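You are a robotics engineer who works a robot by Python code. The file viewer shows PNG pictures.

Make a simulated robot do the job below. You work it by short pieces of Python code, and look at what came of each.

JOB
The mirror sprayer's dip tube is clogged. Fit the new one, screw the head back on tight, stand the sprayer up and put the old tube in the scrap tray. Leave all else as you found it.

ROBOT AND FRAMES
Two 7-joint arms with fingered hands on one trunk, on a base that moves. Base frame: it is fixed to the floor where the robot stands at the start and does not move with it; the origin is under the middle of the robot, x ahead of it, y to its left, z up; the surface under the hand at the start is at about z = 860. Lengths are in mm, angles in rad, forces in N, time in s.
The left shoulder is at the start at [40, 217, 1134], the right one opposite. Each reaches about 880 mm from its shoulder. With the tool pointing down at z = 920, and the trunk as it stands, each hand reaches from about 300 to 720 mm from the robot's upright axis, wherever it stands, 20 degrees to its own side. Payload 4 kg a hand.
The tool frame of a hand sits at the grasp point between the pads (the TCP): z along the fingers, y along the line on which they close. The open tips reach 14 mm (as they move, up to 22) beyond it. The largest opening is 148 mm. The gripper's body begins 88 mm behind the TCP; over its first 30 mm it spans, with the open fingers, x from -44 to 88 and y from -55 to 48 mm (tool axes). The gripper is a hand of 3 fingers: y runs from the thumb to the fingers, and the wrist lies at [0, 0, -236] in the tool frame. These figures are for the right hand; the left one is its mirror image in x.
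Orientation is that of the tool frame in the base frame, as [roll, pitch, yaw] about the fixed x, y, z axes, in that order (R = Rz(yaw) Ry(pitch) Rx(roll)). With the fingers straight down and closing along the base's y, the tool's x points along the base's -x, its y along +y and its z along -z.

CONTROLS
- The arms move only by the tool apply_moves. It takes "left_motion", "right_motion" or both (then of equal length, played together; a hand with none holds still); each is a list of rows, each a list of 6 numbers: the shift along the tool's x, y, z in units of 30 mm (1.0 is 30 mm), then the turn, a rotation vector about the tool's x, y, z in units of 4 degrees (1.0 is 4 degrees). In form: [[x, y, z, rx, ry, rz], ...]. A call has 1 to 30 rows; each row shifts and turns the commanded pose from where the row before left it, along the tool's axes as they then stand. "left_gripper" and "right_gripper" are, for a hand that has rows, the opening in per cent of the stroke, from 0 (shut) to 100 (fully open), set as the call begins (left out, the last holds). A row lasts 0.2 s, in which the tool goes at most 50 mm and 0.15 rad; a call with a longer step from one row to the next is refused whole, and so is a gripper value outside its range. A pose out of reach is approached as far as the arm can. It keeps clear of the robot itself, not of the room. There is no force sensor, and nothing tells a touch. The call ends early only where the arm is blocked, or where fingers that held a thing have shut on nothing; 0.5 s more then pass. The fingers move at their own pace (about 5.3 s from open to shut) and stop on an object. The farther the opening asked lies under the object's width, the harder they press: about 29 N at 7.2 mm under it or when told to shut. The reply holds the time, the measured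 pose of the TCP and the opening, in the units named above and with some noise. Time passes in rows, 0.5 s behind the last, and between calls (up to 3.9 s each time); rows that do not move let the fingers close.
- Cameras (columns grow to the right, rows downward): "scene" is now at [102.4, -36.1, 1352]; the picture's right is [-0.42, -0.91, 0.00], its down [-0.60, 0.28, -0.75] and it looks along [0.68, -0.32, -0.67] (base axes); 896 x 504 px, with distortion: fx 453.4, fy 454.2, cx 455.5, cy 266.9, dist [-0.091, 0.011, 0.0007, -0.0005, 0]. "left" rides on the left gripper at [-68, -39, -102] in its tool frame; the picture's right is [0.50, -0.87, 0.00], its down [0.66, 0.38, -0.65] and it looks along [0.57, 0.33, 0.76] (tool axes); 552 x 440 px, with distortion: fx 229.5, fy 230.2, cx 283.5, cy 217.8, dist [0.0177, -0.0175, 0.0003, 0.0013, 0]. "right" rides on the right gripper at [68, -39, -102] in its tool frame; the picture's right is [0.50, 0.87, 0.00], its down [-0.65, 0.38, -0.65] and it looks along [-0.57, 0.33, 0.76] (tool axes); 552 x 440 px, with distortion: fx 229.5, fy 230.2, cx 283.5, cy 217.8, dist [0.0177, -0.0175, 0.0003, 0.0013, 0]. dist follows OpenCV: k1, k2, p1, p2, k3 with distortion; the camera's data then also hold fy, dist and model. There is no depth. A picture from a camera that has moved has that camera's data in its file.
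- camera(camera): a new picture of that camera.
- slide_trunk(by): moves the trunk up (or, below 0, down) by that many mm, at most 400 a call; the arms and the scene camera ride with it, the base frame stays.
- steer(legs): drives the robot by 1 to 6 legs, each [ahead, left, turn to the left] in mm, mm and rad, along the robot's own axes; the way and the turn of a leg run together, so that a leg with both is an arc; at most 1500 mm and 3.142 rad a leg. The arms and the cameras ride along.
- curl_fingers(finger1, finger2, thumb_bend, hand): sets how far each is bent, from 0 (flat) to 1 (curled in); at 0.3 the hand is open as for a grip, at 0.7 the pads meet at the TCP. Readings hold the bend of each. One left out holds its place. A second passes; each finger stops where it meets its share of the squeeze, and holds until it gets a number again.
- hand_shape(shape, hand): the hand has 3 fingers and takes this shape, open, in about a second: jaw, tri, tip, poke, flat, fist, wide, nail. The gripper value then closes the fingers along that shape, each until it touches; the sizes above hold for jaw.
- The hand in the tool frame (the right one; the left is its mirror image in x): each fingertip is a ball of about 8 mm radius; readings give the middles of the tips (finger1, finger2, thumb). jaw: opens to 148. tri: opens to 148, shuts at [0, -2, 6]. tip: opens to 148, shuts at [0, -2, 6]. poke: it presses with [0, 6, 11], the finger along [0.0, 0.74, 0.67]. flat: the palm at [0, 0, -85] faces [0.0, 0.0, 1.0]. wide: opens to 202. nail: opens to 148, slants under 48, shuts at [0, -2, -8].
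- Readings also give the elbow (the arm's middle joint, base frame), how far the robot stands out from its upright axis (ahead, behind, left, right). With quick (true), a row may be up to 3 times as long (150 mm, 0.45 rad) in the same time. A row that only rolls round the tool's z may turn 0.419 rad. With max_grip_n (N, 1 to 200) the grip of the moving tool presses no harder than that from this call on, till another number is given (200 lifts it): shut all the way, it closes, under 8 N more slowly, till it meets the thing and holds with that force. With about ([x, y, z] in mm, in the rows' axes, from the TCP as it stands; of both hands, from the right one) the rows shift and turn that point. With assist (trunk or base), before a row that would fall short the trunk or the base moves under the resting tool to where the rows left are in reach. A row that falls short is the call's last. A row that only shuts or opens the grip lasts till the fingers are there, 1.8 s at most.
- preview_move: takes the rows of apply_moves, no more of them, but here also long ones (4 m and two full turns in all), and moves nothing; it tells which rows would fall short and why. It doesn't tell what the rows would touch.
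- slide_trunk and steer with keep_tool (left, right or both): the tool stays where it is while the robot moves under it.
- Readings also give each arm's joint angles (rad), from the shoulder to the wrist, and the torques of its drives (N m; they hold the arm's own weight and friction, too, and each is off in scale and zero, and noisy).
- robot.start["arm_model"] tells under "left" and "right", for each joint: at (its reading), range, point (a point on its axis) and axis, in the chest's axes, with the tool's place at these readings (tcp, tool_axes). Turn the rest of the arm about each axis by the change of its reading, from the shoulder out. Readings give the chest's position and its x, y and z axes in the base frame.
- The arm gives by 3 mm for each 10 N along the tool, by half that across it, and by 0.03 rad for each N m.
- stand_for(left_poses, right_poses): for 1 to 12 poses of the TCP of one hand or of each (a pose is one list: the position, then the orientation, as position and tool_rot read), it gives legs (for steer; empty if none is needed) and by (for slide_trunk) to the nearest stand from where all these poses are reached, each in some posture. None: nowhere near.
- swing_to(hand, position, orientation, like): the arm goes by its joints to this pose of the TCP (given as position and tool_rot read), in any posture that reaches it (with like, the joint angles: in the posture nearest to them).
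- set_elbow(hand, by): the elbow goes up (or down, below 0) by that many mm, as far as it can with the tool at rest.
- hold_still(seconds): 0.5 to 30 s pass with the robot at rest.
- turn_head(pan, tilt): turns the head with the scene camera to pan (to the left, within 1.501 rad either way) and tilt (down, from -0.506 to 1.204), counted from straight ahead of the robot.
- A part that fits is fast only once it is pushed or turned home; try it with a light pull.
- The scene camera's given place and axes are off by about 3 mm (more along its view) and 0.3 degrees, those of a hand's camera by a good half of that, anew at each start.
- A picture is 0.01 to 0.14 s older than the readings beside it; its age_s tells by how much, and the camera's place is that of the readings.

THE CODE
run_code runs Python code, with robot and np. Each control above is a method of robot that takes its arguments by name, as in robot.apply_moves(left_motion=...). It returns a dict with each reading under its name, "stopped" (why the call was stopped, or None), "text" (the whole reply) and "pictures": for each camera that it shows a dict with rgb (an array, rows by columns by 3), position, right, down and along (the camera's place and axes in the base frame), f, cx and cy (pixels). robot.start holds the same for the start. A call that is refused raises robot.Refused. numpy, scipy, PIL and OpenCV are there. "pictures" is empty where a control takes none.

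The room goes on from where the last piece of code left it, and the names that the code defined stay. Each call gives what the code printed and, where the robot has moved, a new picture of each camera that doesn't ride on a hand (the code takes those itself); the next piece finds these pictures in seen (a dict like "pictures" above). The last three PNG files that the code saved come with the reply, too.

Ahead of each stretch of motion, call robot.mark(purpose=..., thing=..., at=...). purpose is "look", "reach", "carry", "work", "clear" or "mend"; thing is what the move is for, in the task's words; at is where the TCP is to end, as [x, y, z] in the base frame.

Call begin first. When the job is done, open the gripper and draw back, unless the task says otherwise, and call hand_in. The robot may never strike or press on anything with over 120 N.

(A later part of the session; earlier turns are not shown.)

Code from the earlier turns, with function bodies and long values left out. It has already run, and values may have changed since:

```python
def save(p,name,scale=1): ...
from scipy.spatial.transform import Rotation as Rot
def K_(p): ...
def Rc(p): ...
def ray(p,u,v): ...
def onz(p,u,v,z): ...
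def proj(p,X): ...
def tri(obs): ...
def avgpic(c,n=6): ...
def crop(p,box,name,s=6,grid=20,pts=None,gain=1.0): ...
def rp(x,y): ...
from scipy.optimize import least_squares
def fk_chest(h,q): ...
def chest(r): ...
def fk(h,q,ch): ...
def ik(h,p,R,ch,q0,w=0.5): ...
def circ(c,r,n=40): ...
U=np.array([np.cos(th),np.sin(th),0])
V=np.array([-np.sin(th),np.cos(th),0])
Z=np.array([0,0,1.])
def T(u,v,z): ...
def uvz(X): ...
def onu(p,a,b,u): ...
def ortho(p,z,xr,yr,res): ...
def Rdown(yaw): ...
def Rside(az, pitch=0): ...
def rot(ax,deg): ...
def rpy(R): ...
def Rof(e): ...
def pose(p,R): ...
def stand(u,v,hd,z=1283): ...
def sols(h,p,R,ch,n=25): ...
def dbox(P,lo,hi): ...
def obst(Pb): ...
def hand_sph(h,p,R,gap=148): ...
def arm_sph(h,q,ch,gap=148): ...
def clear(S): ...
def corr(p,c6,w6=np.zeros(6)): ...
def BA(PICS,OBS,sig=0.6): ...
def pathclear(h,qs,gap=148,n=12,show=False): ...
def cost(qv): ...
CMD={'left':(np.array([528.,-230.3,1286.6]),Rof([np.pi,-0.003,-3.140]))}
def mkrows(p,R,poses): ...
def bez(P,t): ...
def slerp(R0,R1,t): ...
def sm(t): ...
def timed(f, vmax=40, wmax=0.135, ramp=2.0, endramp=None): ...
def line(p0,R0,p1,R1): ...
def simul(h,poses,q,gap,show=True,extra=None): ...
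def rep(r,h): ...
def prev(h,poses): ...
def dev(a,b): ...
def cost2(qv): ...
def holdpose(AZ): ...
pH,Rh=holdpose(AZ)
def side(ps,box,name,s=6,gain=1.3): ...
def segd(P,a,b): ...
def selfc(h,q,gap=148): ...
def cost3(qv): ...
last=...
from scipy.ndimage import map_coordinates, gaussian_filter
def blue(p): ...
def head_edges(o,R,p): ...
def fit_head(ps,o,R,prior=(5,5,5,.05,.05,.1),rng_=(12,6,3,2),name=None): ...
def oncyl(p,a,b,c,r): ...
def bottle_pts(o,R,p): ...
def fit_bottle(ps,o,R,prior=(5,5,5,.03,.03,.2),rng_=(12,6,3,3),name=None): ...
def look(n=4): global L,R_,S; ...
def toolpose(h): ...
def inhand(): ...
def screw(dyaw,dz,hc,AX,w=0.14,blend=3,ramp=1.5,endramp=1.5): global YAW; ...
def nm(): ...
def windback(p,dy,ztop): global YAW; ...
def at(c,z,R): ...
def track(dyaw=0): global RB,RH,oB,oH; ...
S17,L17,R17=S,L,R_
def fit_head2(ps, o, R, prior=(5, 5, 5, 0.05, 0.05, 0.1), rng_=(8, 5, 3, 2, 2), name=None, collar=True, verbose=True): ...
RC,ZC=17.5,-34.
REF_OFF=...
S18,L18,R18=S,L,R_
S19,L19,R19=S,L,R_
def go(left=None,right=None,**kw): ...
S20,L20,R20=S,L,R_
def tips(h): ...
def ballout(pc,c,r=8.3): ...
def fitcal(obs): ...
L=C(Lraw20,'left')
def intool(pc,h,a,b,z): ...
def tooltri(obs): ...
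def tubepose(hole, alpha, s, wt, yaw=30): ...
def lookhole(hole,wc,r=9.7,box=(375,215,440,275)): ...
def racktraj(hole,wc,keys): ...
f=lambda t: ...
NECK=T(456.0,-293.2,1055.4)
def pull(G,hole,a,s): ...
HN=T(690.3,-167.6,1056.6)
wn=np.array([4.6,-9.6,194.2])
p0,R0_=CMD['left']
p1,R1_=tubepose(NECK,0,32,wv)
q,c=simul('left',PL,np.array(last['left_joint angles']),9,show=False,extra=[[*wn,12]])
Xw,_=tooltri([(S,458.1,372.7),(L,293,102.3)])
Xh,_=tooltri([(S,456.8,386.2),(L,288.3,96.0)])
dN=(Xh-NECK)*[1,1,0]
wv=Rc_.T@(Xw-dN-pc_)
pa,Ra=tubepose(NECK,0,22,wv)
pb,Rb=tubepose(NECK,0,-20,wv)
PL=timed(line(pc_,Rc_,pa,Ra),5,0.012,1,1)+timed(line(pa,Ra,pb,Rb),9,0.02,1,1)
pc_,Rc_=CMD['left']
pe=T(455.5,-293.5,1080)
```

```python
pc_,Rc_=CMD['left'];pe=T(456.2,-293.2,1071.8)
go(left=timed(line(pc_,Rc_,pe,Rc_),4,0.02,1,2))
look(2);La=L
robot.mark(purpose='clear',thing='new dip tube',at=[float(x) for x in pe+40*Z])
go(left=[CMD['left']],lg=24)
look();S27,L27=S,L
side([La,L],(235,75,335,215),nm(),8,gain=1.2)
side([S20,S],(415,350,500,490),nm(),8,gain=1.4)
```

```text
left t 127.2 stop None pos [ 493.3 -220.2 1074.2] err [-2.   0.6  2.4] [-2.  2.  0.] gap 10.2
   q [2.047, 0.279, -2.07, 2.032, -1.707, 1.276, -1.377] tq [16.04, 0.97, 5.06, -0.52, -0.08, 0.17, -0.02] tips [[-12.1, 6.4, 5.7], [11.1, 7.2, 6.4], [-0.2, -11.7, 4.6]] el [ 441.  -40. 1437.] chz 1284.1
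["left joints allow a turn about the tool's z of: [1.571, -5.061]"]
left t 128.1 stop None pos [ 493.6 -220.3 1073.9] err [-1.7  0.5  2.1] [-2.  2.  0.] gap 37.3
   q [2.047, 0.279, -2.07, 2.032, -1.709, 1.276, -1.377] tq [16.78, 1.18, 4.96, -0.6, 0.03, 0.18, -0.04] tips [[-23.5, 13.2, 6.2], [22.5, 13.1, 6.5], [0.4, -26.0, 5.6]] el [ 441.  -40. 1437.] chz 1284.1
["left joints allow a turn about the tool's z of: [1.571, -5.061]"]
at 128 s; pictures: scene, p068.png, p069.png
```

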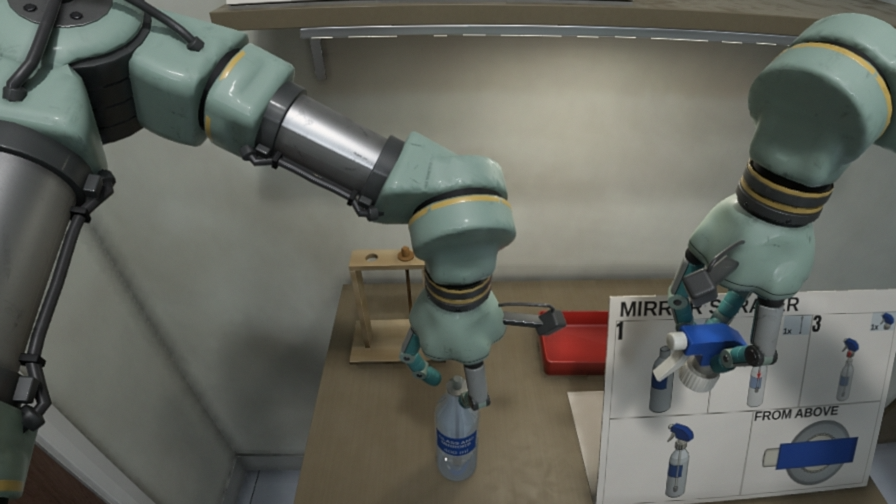

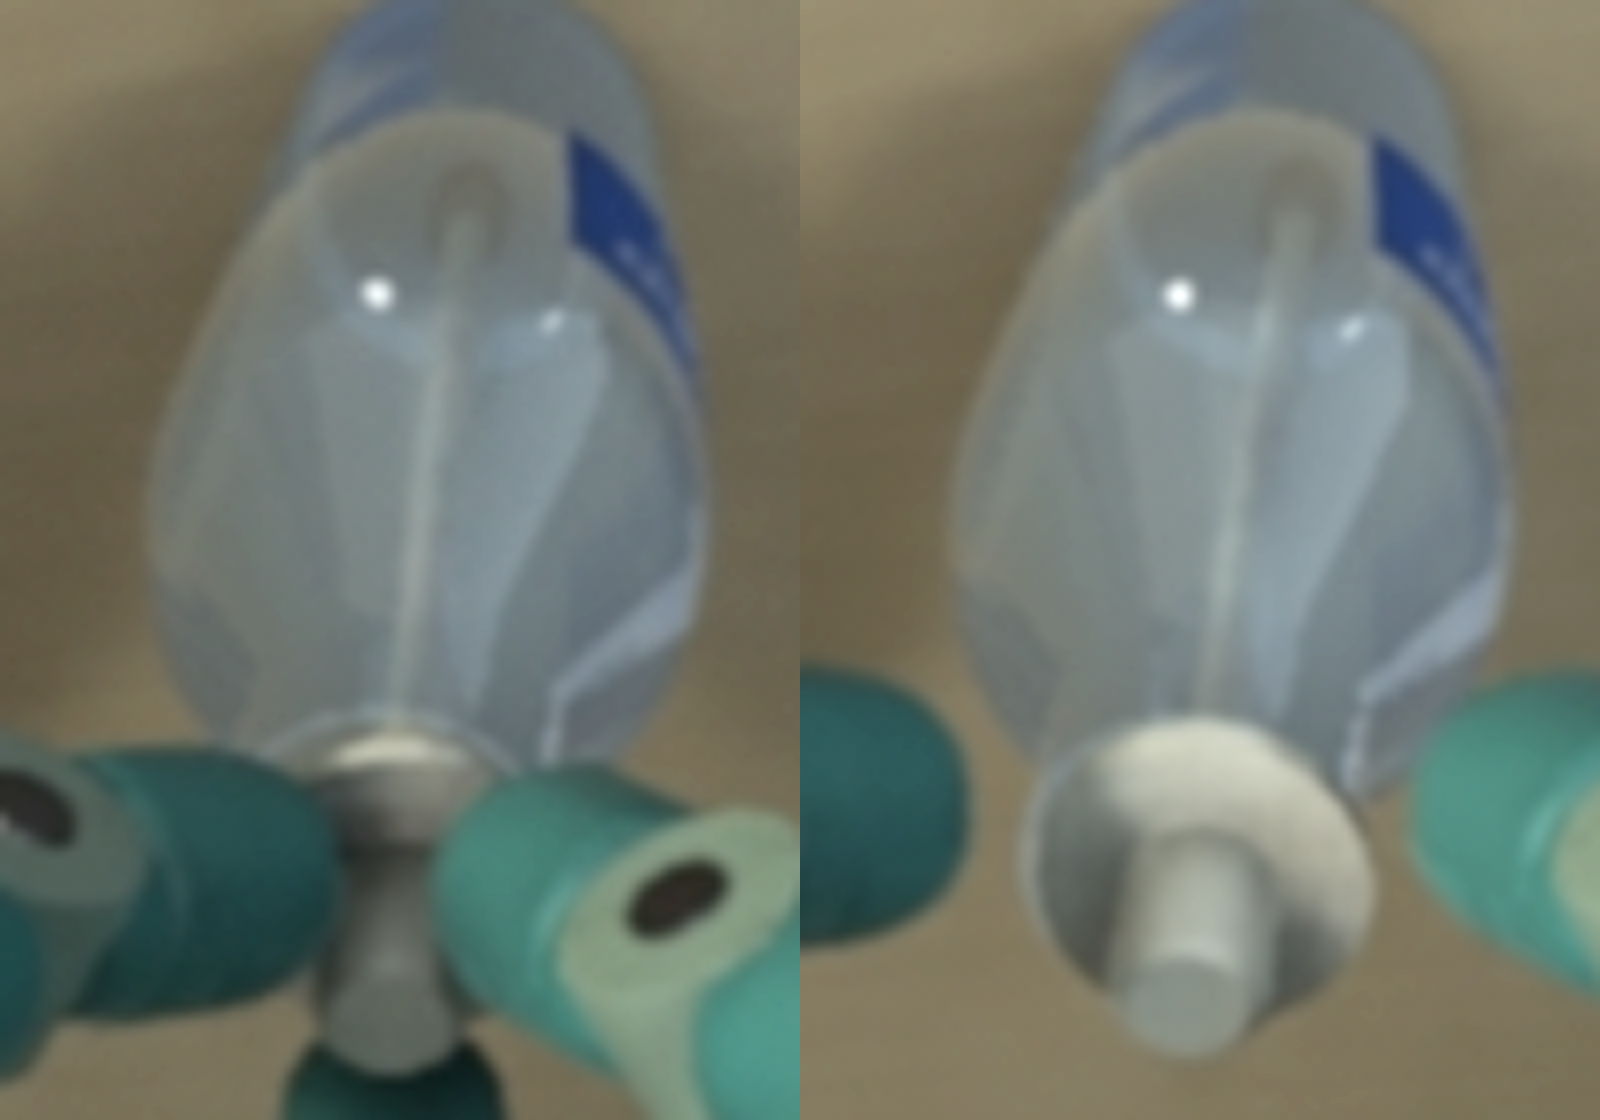

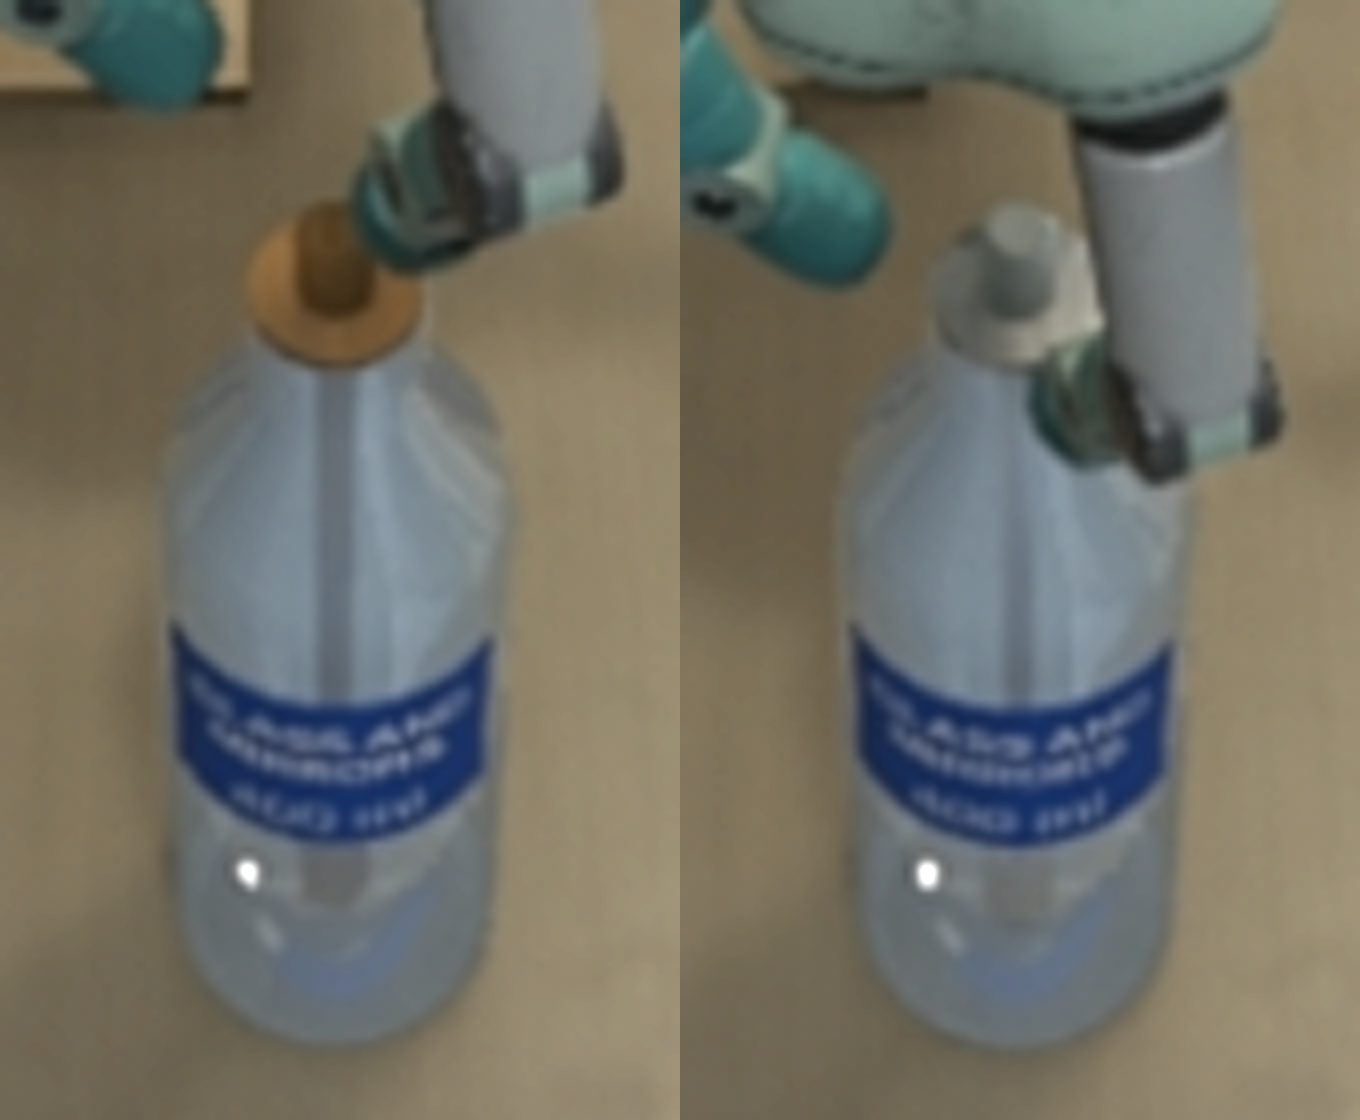

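```python
B2=T(455.8,-293.2,0);pH=B2+947*Z+Rh@np.array([0,14,-1]);d=Rh[:,2]
pPre=pH-d*55+Rh[:,1]*3+6*Z
p0,R0_=CMD['left']
f=lambda t:(bez([p0,p0+85*Z,p0+110*Z-d*90+30*U,pH-d*150+70*Z+15*U,pPre],t),slerp(R0_,Rh,sm((t-.1)/.85)*.6+.4*np.clip((t-.1)/.85,0,1)))
PL=timed(f,28,0.125,2,3)
q,c=simul('left',PL,np.array(last['left_joint angles']),110,show=True);print(len(PL),q,c);prev('left',PL)
```

```text
[ 456. -293. 1079.] [ 2.04  0.28 -2.06  2.   -1.7   1.3  -1.41] 0.0 el [ 441.  -42. 1435.] [('bottle', 38), ('card', 133), ('shelf', 145)]
[ 457. -289. 1099.] [ 2.08  0.3  -2.04  2.   -1.66  1.33 -1.46] 0.0 el [ 435.  -35. 1447.] [('bottle', 46), ('card', 138), ('shelf', 152)]
[ 459. -277. 1121.] [ 2.1   0.41 -2.    2.07 -1.68  1.3  -1.46] 0.0 el [ 427.    7. 1450.] [('bottle', 60), ('card', 155), ('shelf', 163)]
[ 460. -264. 1129.] [ 2.11  0.53 -2.    2.16 -1.71  1.2  -1.45] 0.0 el [ 417.   50. 1444.] [('bottle', 67), ('shelf', 166), ('card', 169)]
[ 461. -252. 1131.] [ 2.12  0.65 -2.02  2.23 -1.74  1.08 -1.43] 0.0 el [ 404.   90. 1433.] [('bottle', 71), ('shelf', 171), ('card', 182)]
[ 462. -240. 1129.] [ 2.12  0.76 -2.07  2.29 -1.78  0.94 -1.42] 0.0 el [ 389.  126. 1419.] [('bottle', 72), ('shelf', 178), ('rack', 183)]
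[ 463. -230. 1123.] [ 2.1   0.87 -2.11  2.33 -1.82  0.8  -1.43] 0.0 el [ 373.  159. 1399.] [('bottle', 71), ('rack', 183), ('shelf', 187)]
[ 463. -220. 1115.] [ 2.04  0.99 -2.13  2.36 -1.86  0.67 -1.46] 0.0 el [ 356.  189. 1370.] [('bottle', 70), ('rack', 182), ('shelf', 200)]
[ 464. -211. 1104.] [ 1.95  1.09 -2.15  2.36 -1.86  0.52 -1.54] 0.0 el [ 338.  213. 1341.] [('bottle', 69), ('rack', 181), ('table', 190)]
[ 464. -203. 1090.] [ 1.86  1.16 -2.17  2.33 -1.76  0.34 -1.69] 0.0 el [ 321.  230. 1317.] [('bottle', 68), ('table', 173), ('rack', 178)]
[ 464. -197. 1074.] [ 1.62  1.23 -2.02  2.28 -1.41  0.24 -2.13] 0.0 el [ 304.  243. 1278.] [('bottle', 68), ('table', 154), ('rack', 176)]
[ 464. -193. 1055.] [ 1.11  1.27 -1.56  2.21 -0.96  0.28 -2.75] 0.0 el [ 281.  251. 1223.] [('bottle', 67), ('table', 133), ('rack', 173)]
[ 463. -192. 1033.] [ 0.44  1.17 -0.88  2.1  -0.96  0.47 -3.  ] 0.0 el [ 244.  243. 1144.] [('bottle', 62), ('table', 110), ('rack', 172)]
[ 463. -197. 1008.] [-0.    0.66 -0.11  1.99 -1.57  1.12 -3.  ] 3.3 el [170. 148. 994.] [('bottle', 58), ('table', 82), ('rack', 166)]
[ 463. -207.  983.] [-0.03  0.62 -0.15  1.97 -1.57  1.06 -3.  ] 22.9 el [161. 135. 983.] [('bottle', 45), ('table', 62), ('rack', 160)]
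[ 463. -221.  965.] [-0.02  0.59 -0.21  1.95 -1.57  1.   -3.  ] 32.5 el [160. 126. 978.] [('bottle', 33), ('table', 47), ('rack', 156)]
[ 463. -232.  956.] [-0.01  0.59 -0.25  1.93 -1.57  0.96 -3.  ] 33.4 el [164. 124. 976.] [('bottle', 27), ('table', 38), ('rack', 153)]
[ 464. -235.  953.] [-0.    0.59 -0.27  1.93 -1.57  0.95 -3.  ] 33.5 el [165. 122. 976.] [('bottle', 25), ('table', 36), ('rack', 152)]
18 [-0.004  0.587 -0.269  1.93  -1.571  0.95  -3.002] {'table': 36, 'shelf': 145, 'rack': 152, 'tray': 239, 'card': 133, 'bottle': 25}
left hand would fall short: row 15, 16, 17 (row 15: joint 7 at its end (1 is at the shoulder); short by 27.0 mm and 0.105 rad; another posture of the arm reaches the last pose; with assist the robot looks for a place from which the rows are in reach)
left fingertips at the last pose, as now bent (base frame): [[508.0, -164.0, 978.0], [508.0, -164.0, 933.0], [471.0, -176.0, 955.0]]
at 128 s; pictures: scene
```

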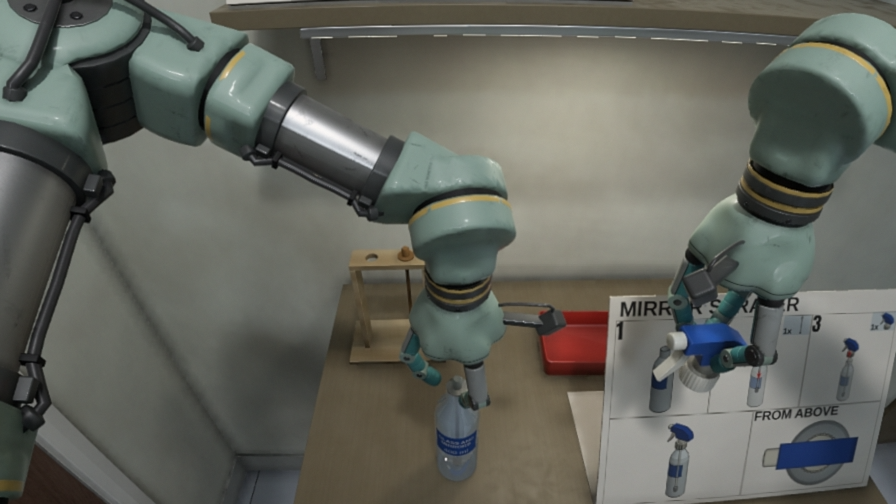

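```python
def mk(dl):
    f=lambda t:(bez([p0,p0+85*Z,p0+110*Z-d*90+50*U,pH-d*150+70*Z+30*U,pPre],t),rot(Z,dl*np.sin(np.pi*t)**2)@slerp(R0_,Rh,sm((t-.1)/.85)*.6+.4*np.clip((t-.1)/.85,0,1)))
    return timed(f,28,0.125,2,3)
for dl in [0,3,6,9,12,15]:
    PL=mk(dl);q,c=simul('left',PL,np.array(last['left_joint angles']),110,show=False);print(dl,len(PL),q.round(2),c['bottle'],robot.preview_move(left_motion=mkrows(*CMD['left'],PL))['text'][:110].split('\n')[0])
```

```text
0 18 [-0.    0.59 -0.27  1.93 -1.57  0.95 -3.  ] 25 left hand would fall short: row 15, 16, 17 (row 15: joint 7 at its end (1 is at the shoulder); short by 28.0 m
3 18 [-0.    0.59 -0.27  1.93 -1.57  0.95 -3.  ] 25 left hand would fall short: row 15, 16, 17 (row 15: joint 7 at its end (1 is at the shoulder); short by 27.0 m
6 18 [ 1.21  0.87 -2.28  1.75 -1.9  -1.01 -1.31] 31 every row is in reach
9 18 [ 1.04  0.93 -2.01  1.75 -2.14 -0.86 -1.21] 31 every row is in reach
12 18 [ 0.89  0.96 -1.79  1.75 -2.34 -0.78 -1.09] 31 every row is in reach
15 19 [ 0.78  0.97 -1.62  1.75 -2.5  -0.73 -0.99] 31 every row is in reach
at 128 s; pictures: scene
```

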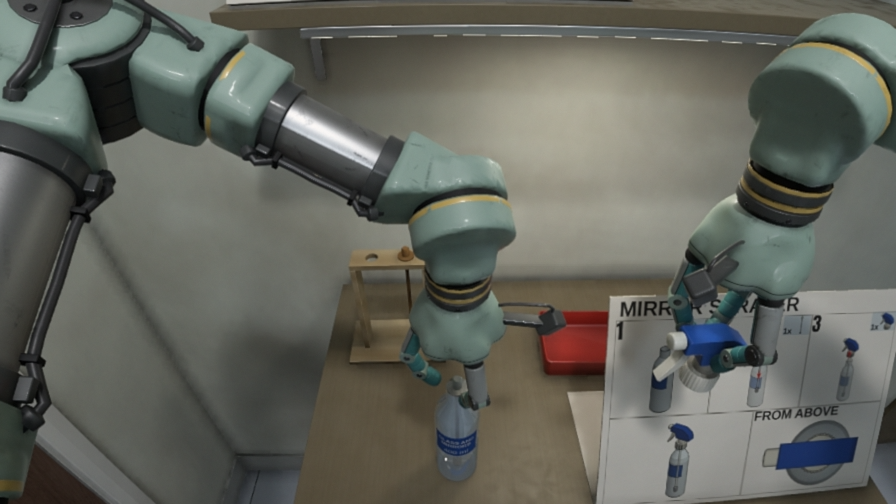

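```python
robot.mark(purpose='reach',thing='sprayer bottle',at=[float(x) for x in pH])
go(left=mk(10),lg=76,max_grip_n=200)
look();S28,L28=S,L
oB,RB=fit_bottle([L,S],B2+860*Z,rot(Z,-5),name=nm())
side([S19,S],(415,350,500,490),nm(),8,gain=1.4)
```

```text
left t 133.2 stop None pos [ 493.2 -162.5  955.7] err [-0.6 -0.1  2.7] [ 0.  1. -1.] gap 111.9
   q [0.974, 0.962, -1.904, 1.773, -2.234, -0.808, -1.171] tq [11.13, 5.34, 5.15, 3.89, 0.26, -0.37, -0.03] tips [[-55.8, 31.5, 6.6], [53.9, 32.0, 5.8], [0.0, -64.4, 5.9]] el [ 334.  187. 1144.] chz 1284.2
["left joints allow a turn about the tool's z of: [2.269, -4.363]"]
bottle foot [ 455.5 -292.1  859.8] top [ 456.9 -293.4 1073.8] tilt [ 0.36 -0.35] yaw -4.7 n [136, 179] med 0.3
at 133 s; pictures: scene, p070.png, p071.png
```

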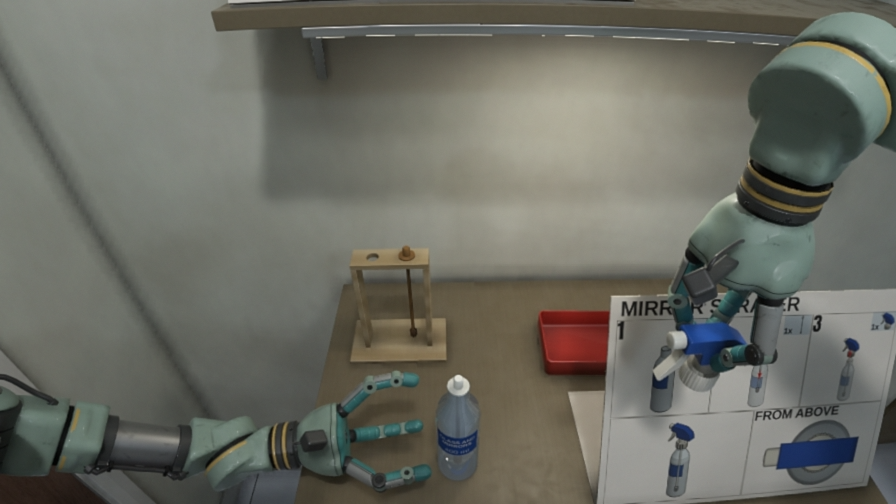

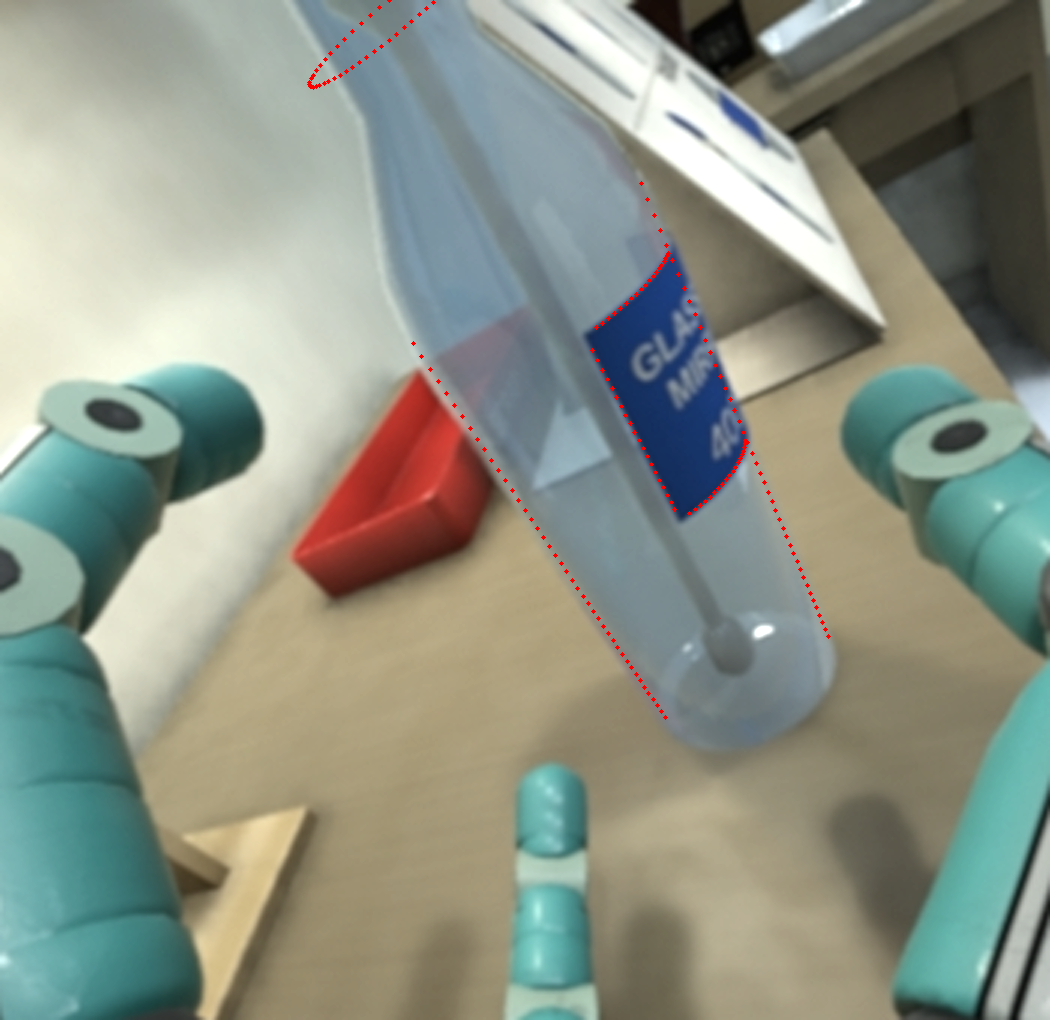

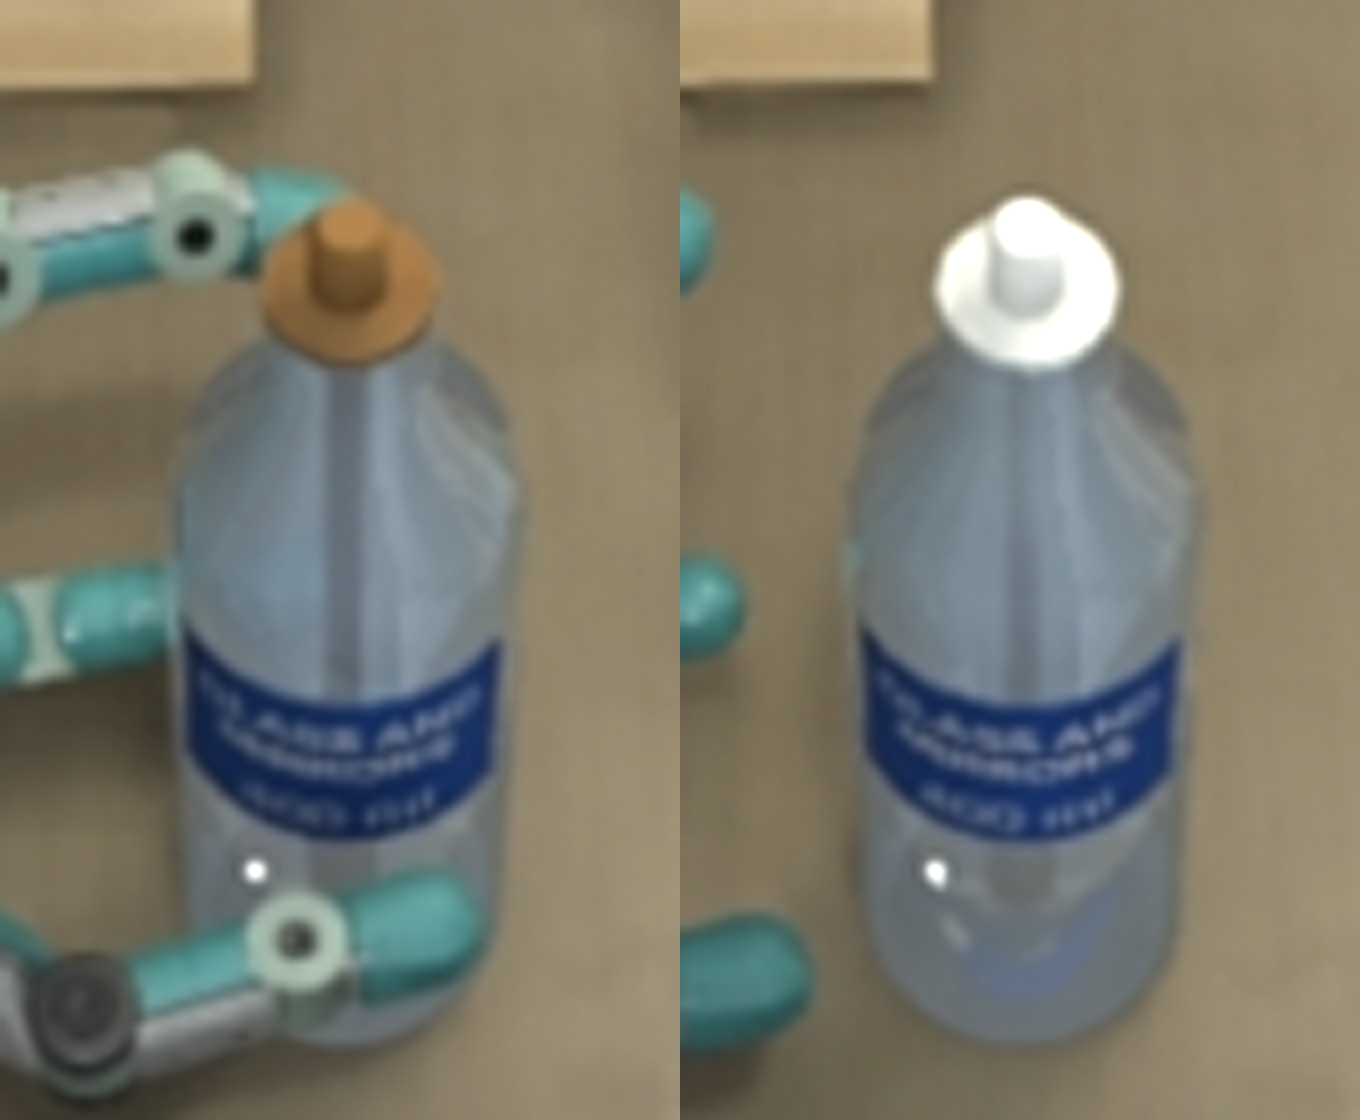

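```python
p1,R1_=CMD['left']
go(left=timed(lambda t:(bez([p1,pH-d*15+Rh[:,1]*2,pH],t),Rh),18,0.1,1,2),lg=70)
p,R=CMD['right'];YAW=REF_OFF['YAW']-2;pt=REF_OFF['cmd'][0]+50*Z+2*U
robot.mark(purpose='carry',thing='spray head',at=[float(x) for x in REF_OFF['cmd'][0]])
PR=timed(lambda t:(bez([p,pt+30*Z-30*V,pt],t),slerp(R,Rdown(YAW),t**2)),20,0.1,2,4);print(len(PR))
go(right=PR,left=[CMD['left']],lg=0)
go(left=[CMD['left']],lg=0)
look();S29,L29,R29=S,L,R_
oB,RB=fit_bottle([L,S],oB-4*U,RB,name=nm())
p,R=toolpose('right');hc=np.array([-1,-14.5,13.])
oH,RH=fit_head2([S,R_],p+R@hc,rot(Z,129),name=nm());inhand()
side([R18,R_],(200,40,360,260),nm(),5,gain=1.4)
```

```text
left t 134.5 stop None pos [ 507.8 -215.4  948.8] err [-0.1  0.2  1.8] [-0.  3. -0.] gap 102.6
   q [0.935, 0.841, -1.838, 1.754, -2.187, -0.689, -1.278] tq [12.23, 4.5, 4.96, 4.06, 0.24, -0.35, -0.05] tips [[-52.3, 29.8, 6.4], [51.2, 30.4, 6.2], [0.1, -59.8, 5.9]] el [ 352.  151. 1119.] chz 1284.2
["left joints allow a turn about the tool's z of: [2.094, -4.363]"]
17
left t 138.3 stop None pos [ 507.8 -214.9  949. ] err [-0.1  0.7  2. ] [-1.  3. -1.] gap 57.9
   q [0.934, 0.84, -1.838, 1.754, -2.187, -0.688, -1.279] tq [12.48, 5.2, 5.19, 4.09, 0.09, -0.44, -0.04] tips [[-8.2, 19.1, -1.5], [10.3, 18.2, -0.6], [0.0, -47.3, 5.8]] el [ 352.  151. 1119.] chz 1283.1
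right t 138.3 stop None pos [ 501.1 -210.4 1149.6] err [ 0.8 -0.1  0.5] [ 2. -6. -7.] gap 24.1
   q [2.098, 0.061, -1.902, 1.696, -1.496, 1.48, -2.82] tq [16.79, 3.33, 5.37, -2.03, -0.02, 0.03, -0.08] tips [[5.1, 3.2, 6.7], [-6.3, 2.5, 3.5], [0.6, -29.6, 4.9]] el [ 361. -538. 1461.] chz 1283.1
["left joints allow a turn about the tool's z of: [2.094, -4.363]", "right joints allow a turn about the tool's z of: [6.283, -0.175]"]
left t 138.5 stop None pos [ 507.8 -215.1  949. ] err [-0.1  0.5  2. ] [-1.  4.  1.] gap 57.9
   q [0.934, 0.84, -1.838, 1.754, -2.187, -0.688, -1.279] tq [12.55, 5.19, 4.77, 4.12, 0.11, -0.54, 0.01] tips [[-8.2, 19.1, -1.5], [10.3, 18.2, -0.6], [0.0, -47.3, 5.8]] el [ 352.  151. 1119.] chz 1283.1
["left joints allow a turn about the tool's z of: [2.094, -4.363]"]
bottle foot [ 455.5 -289.5  860.3] top [ 454.9 -292.3 1074.3] tilt [-0.16 -0.76] yaw -2.3 n [118, 154] med 0.48
head [ 453.  -291.9 1135.9] collar [ 452.1 -292.2 1101.9] tilt [1.5 0.5] yaw 126.9 n [78, 92] med 0.29
head in tool [ -1.1 -13.2  13.7] rel yaw 176.0 axis [-0.4  1.9]
at 139 s; pictures: scene, p072.png, p073.png, p074.png
```

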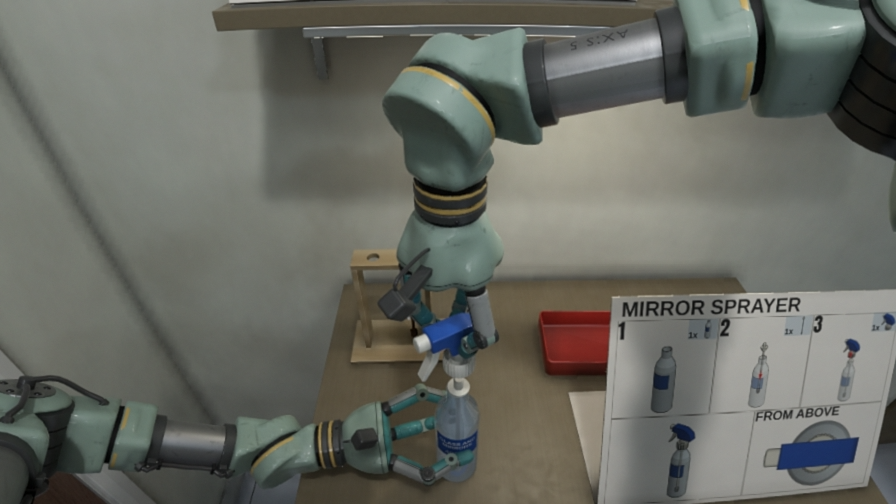

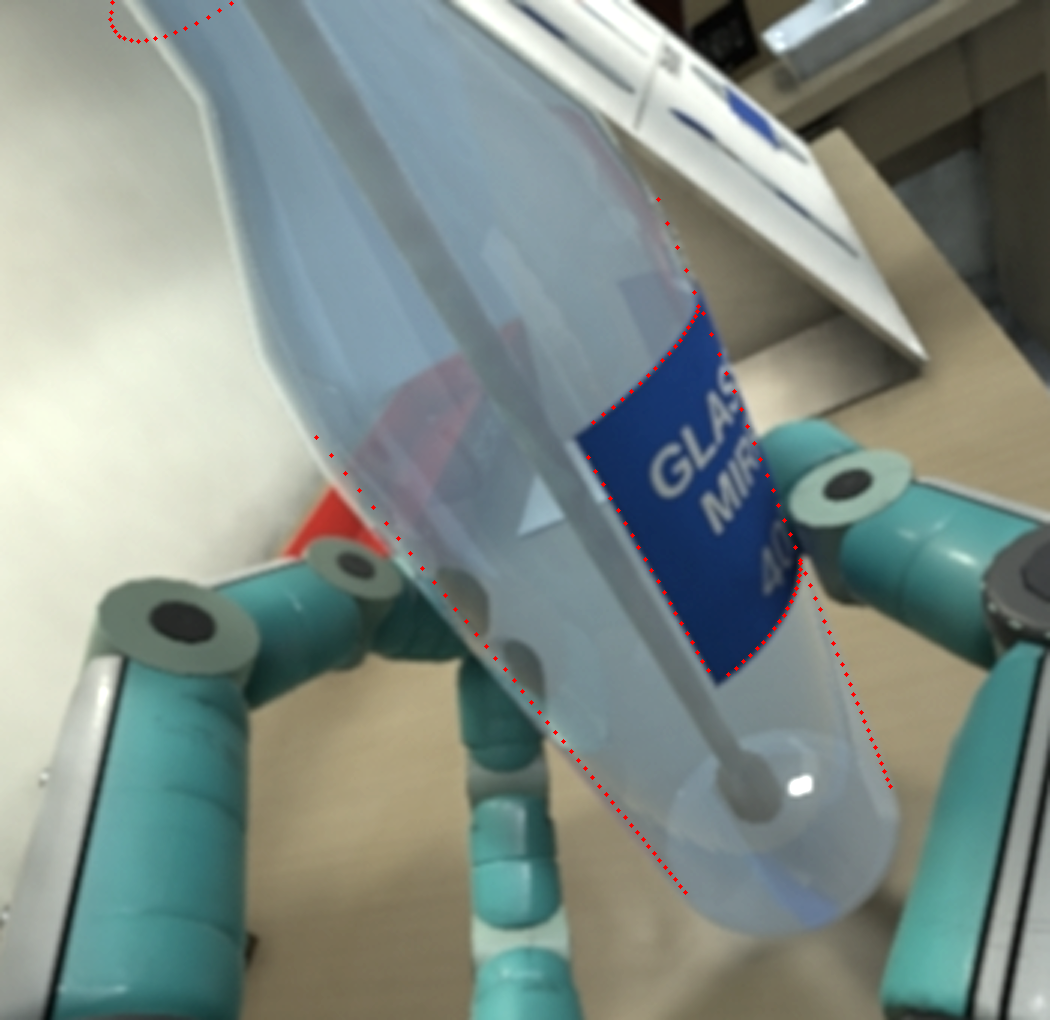

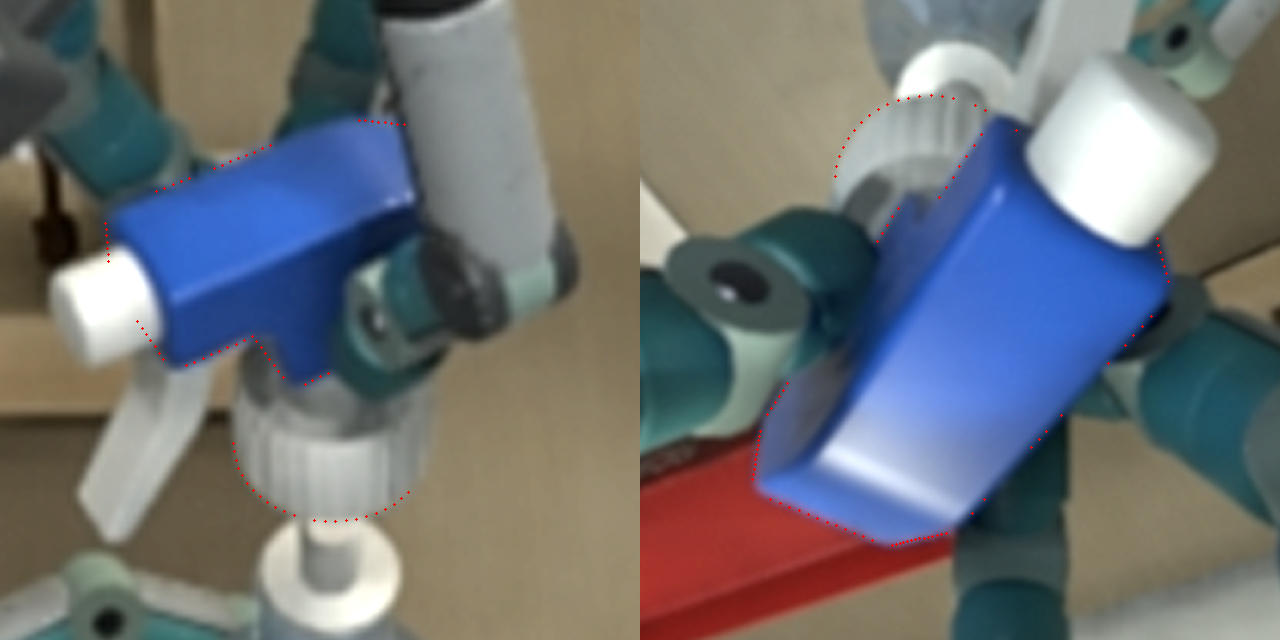

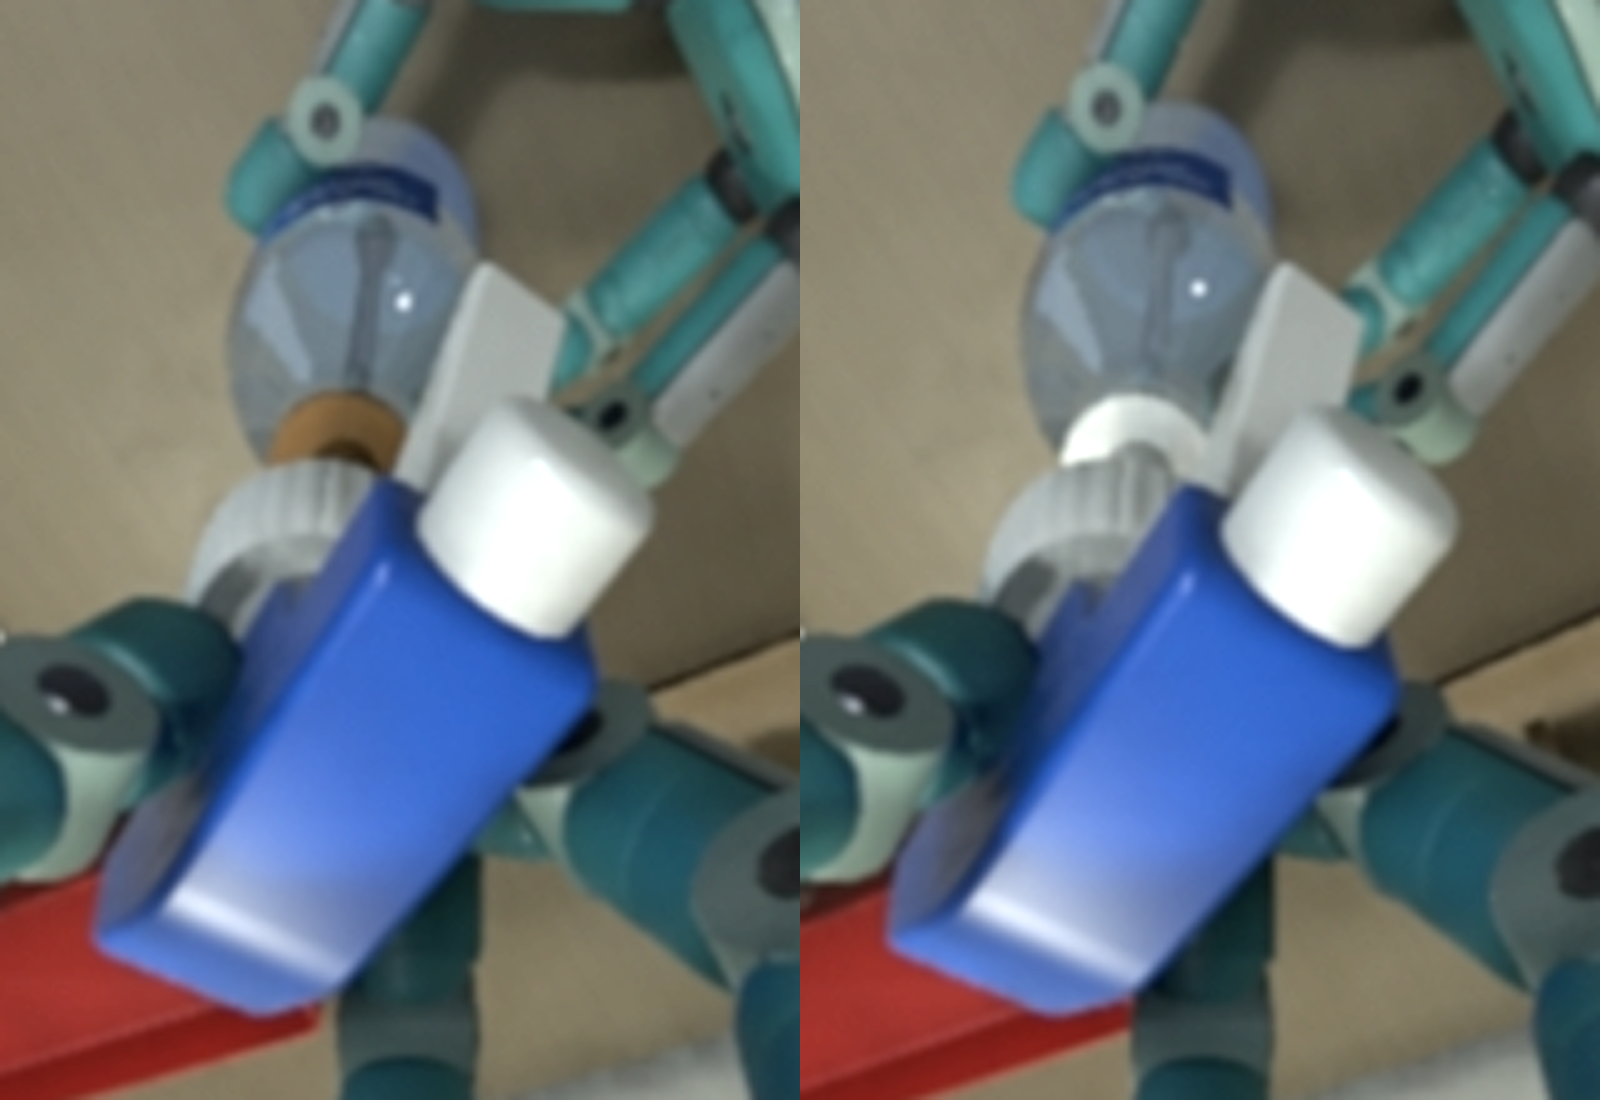

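```python
def fit_circle(ps,c,r,angs=None,rng_=(5,3,2),zprior=0.3):
    c0=c.copy()
    for rg_ in rng_:
        data=[]
        for p,(a0,a1) in zip(ps,angs):
            az=np.arctan2(*(p['position']-c)[1::-1]);an=az+np.radians(np.arange(a0,a1+1,5));Q=np.c_[r*np.cos(an),r*np.sin(an),0*an]
            a=proj(p,c+Q);t=proj(p,c+Q+.2*np.c_[-np.sin(an),np.cos(an),0*an])-a;t/=np.linalg.norm(t,axis=1)[:,None];nn=np.c_[t[:,1],-t[:,0]];nn*=np.sign(((a-proj(p,c))*nn).sum(1))[:,None]
            s=np.arange(-rg_,rg_+.01,.1);X=a[:,None]+nn[:,None]*s[None,:,None];v=map_coordinates(p['rgb'].astype(float).mean(2),[X[...,1],X[...,0]],order=3)
            k=np.argmin(np.gradient(v,axis=1),axis=1);data.append((p,Q,nn,X[np.arange(len(k)),k]))
        f=lambda x:np.concatenate([((proj(p,c0+x[:3]+Q*(1+x[3]/r))-tg)*nn).sum(1) for p,Q,nn,tg in data]+[[x[2]/zprior/3]*9,[x[3]/.3]])
        s=least_squares(f,np.zeros(4),loss='soft_l1',f_scale=.5);c=c0+s.x[:3]
    print('circle',uvz(c).round(1),'r',round(r+s.x[3],2),'med',np.median(np.abs(s.fun)).round(2));return c
F=fit_circle([S],T(454.9,-292.2,1057.2),13,[(-110,110)])
F=fit_circle([R_],T(454.9,-292.2,1057.2),13,[(-60,60)])
F=fit_circle([S,R_],T(454.9,-292.2,1057.2),13,[(-110,110),(-55,55)])
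Cc=fit_circle([S],oH+RH[:,2]*ZC,17.5,[(-85,-40)])
print(uvz(oB+RB[:,2]*197))
crop(S,(420,335,500,410),nm(),11,grid=5,gain=1.1,pts=proj(S,np.vstack([circ(F,13),circ(oH+RH[:,2]*ZC,17.5)])))
```

```text
circle [ 455.6 -292.5 1057.2] r 13.07 med 0.05
circle [ 454.2 -291.6 1057.2] r 13.0 med 0.08
circle [ 454.7 -292.  1057.4] r 13.18 med 0.44
circle [ 452.8 -292.3 1101.9] r 17.5 med 0.02
[ 454.996 -292.091 1057.295]
at 139 s; pictures: p075.png
```

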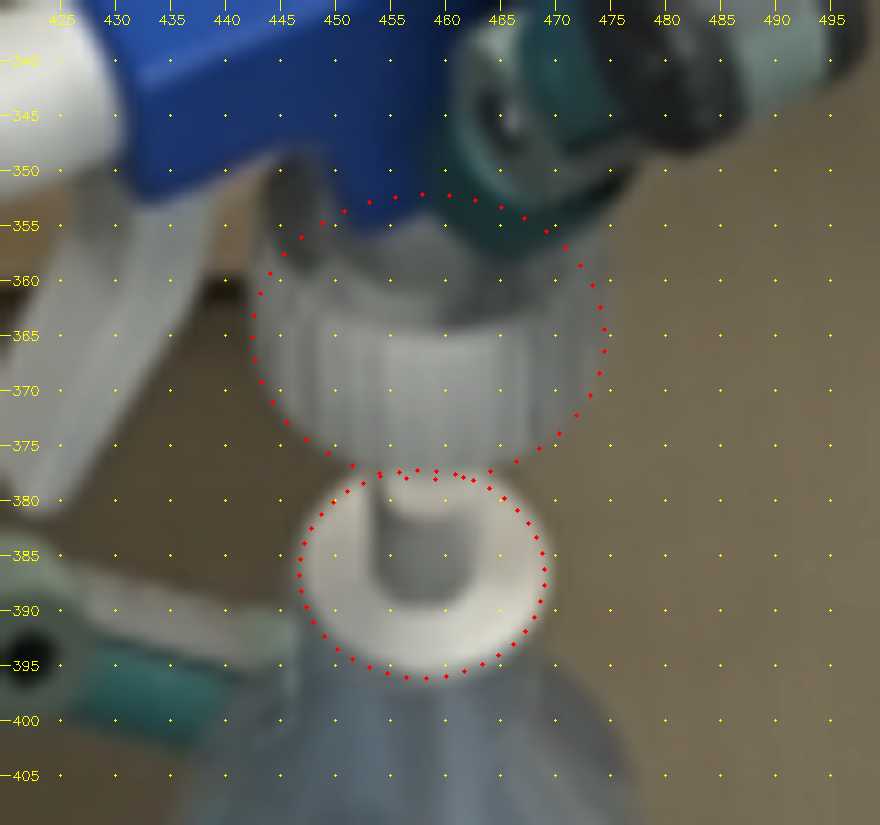

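```python
def headto(target,axis,frac=1.0):
    p,R=CMD['right'];c=oH+RH[:,2]*ZC
    rv=np.cross(RH[:,2],axis/np.linalg.norm(axis))*frac;Q=Rot.from_rotvec(rv).as_matrix()
    return target+Q@(p-c),Q@R
axb=T(-0.001,-0.005,1)
p1,R1_=headto(F+7*Z,axb,0.8);p,R=CMD['right']
go(right=timed(lambda t:(bez([p,p1+25*Z,p1],t),slerp(R,R1_,min(1,2*t))),9,0.02,1.5,3))
look()
oB,RB=fit_bottle([L,S],oB,RB)
p,R=toolpose('right')
oH,RH=fit_head2([S,R_],p+R@hc,rot(Z,127),name=nm());inhand()
side([R17,R_],(210,60,330,190),nm(),7,gain=1.4)
side([S17,S],(420,345,500,430),nm(),11,gain=1.4)
print(uvz(oB+RB[:,2]*197),'ref off: bottle',uvz(REF_OFF['oB']+REF_OFF['RB'][:,2]*196),'collar',uvz(REF_OFF['oH']+REF_OFF['RH'][:,2]*ZC))
```

```text
right t 140.3 stop None pos [ 502.6 -208.7 1113.1] err [0.7 1.6 1.2] [ 0.  1. -6.] gap 24.1
   q [2.037, 0.058, -1.934, 1.737, -1.56, 1.4, -2.731] tq [16.96, 1.84, 5.08, -1.97, 0.01, 0.06, 0.0] tips [[5.1, 3.2, 6.7], [-6.3, 2.5, 3.5], [0.6, -29.6, 4.9]] el [ 373. -534. 1436.] chz 1283.1
["right joints allow a turn about the tool's z of: [5.76, -0.175]"]
bottle foot [ 455.5 -289.6  860.4] top [ 454.9 -291.9 1074.4] tilt [-0.17 -0.62] yaw -2.4 n [118, 153] med 0.45
head [ 454.4 -291.7 1099.6] collar [ 454.1 -291.7 1065.6] tilt [0.4 0.1] yaw 126.9 n [80, 82] med 0.25
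head in tool [ -2.2 -14.5  13.2] rel yaw 176.1 axis [-0.2  1.7]
[ 454.934 -291.755 1057.392] ref off: bottle [ 450.931 -290.641 1057.473] collar [ 447.898 -291.982 1055.666]
at 140 s; pictures: scene, p076.png, p077.png, p078.png
```

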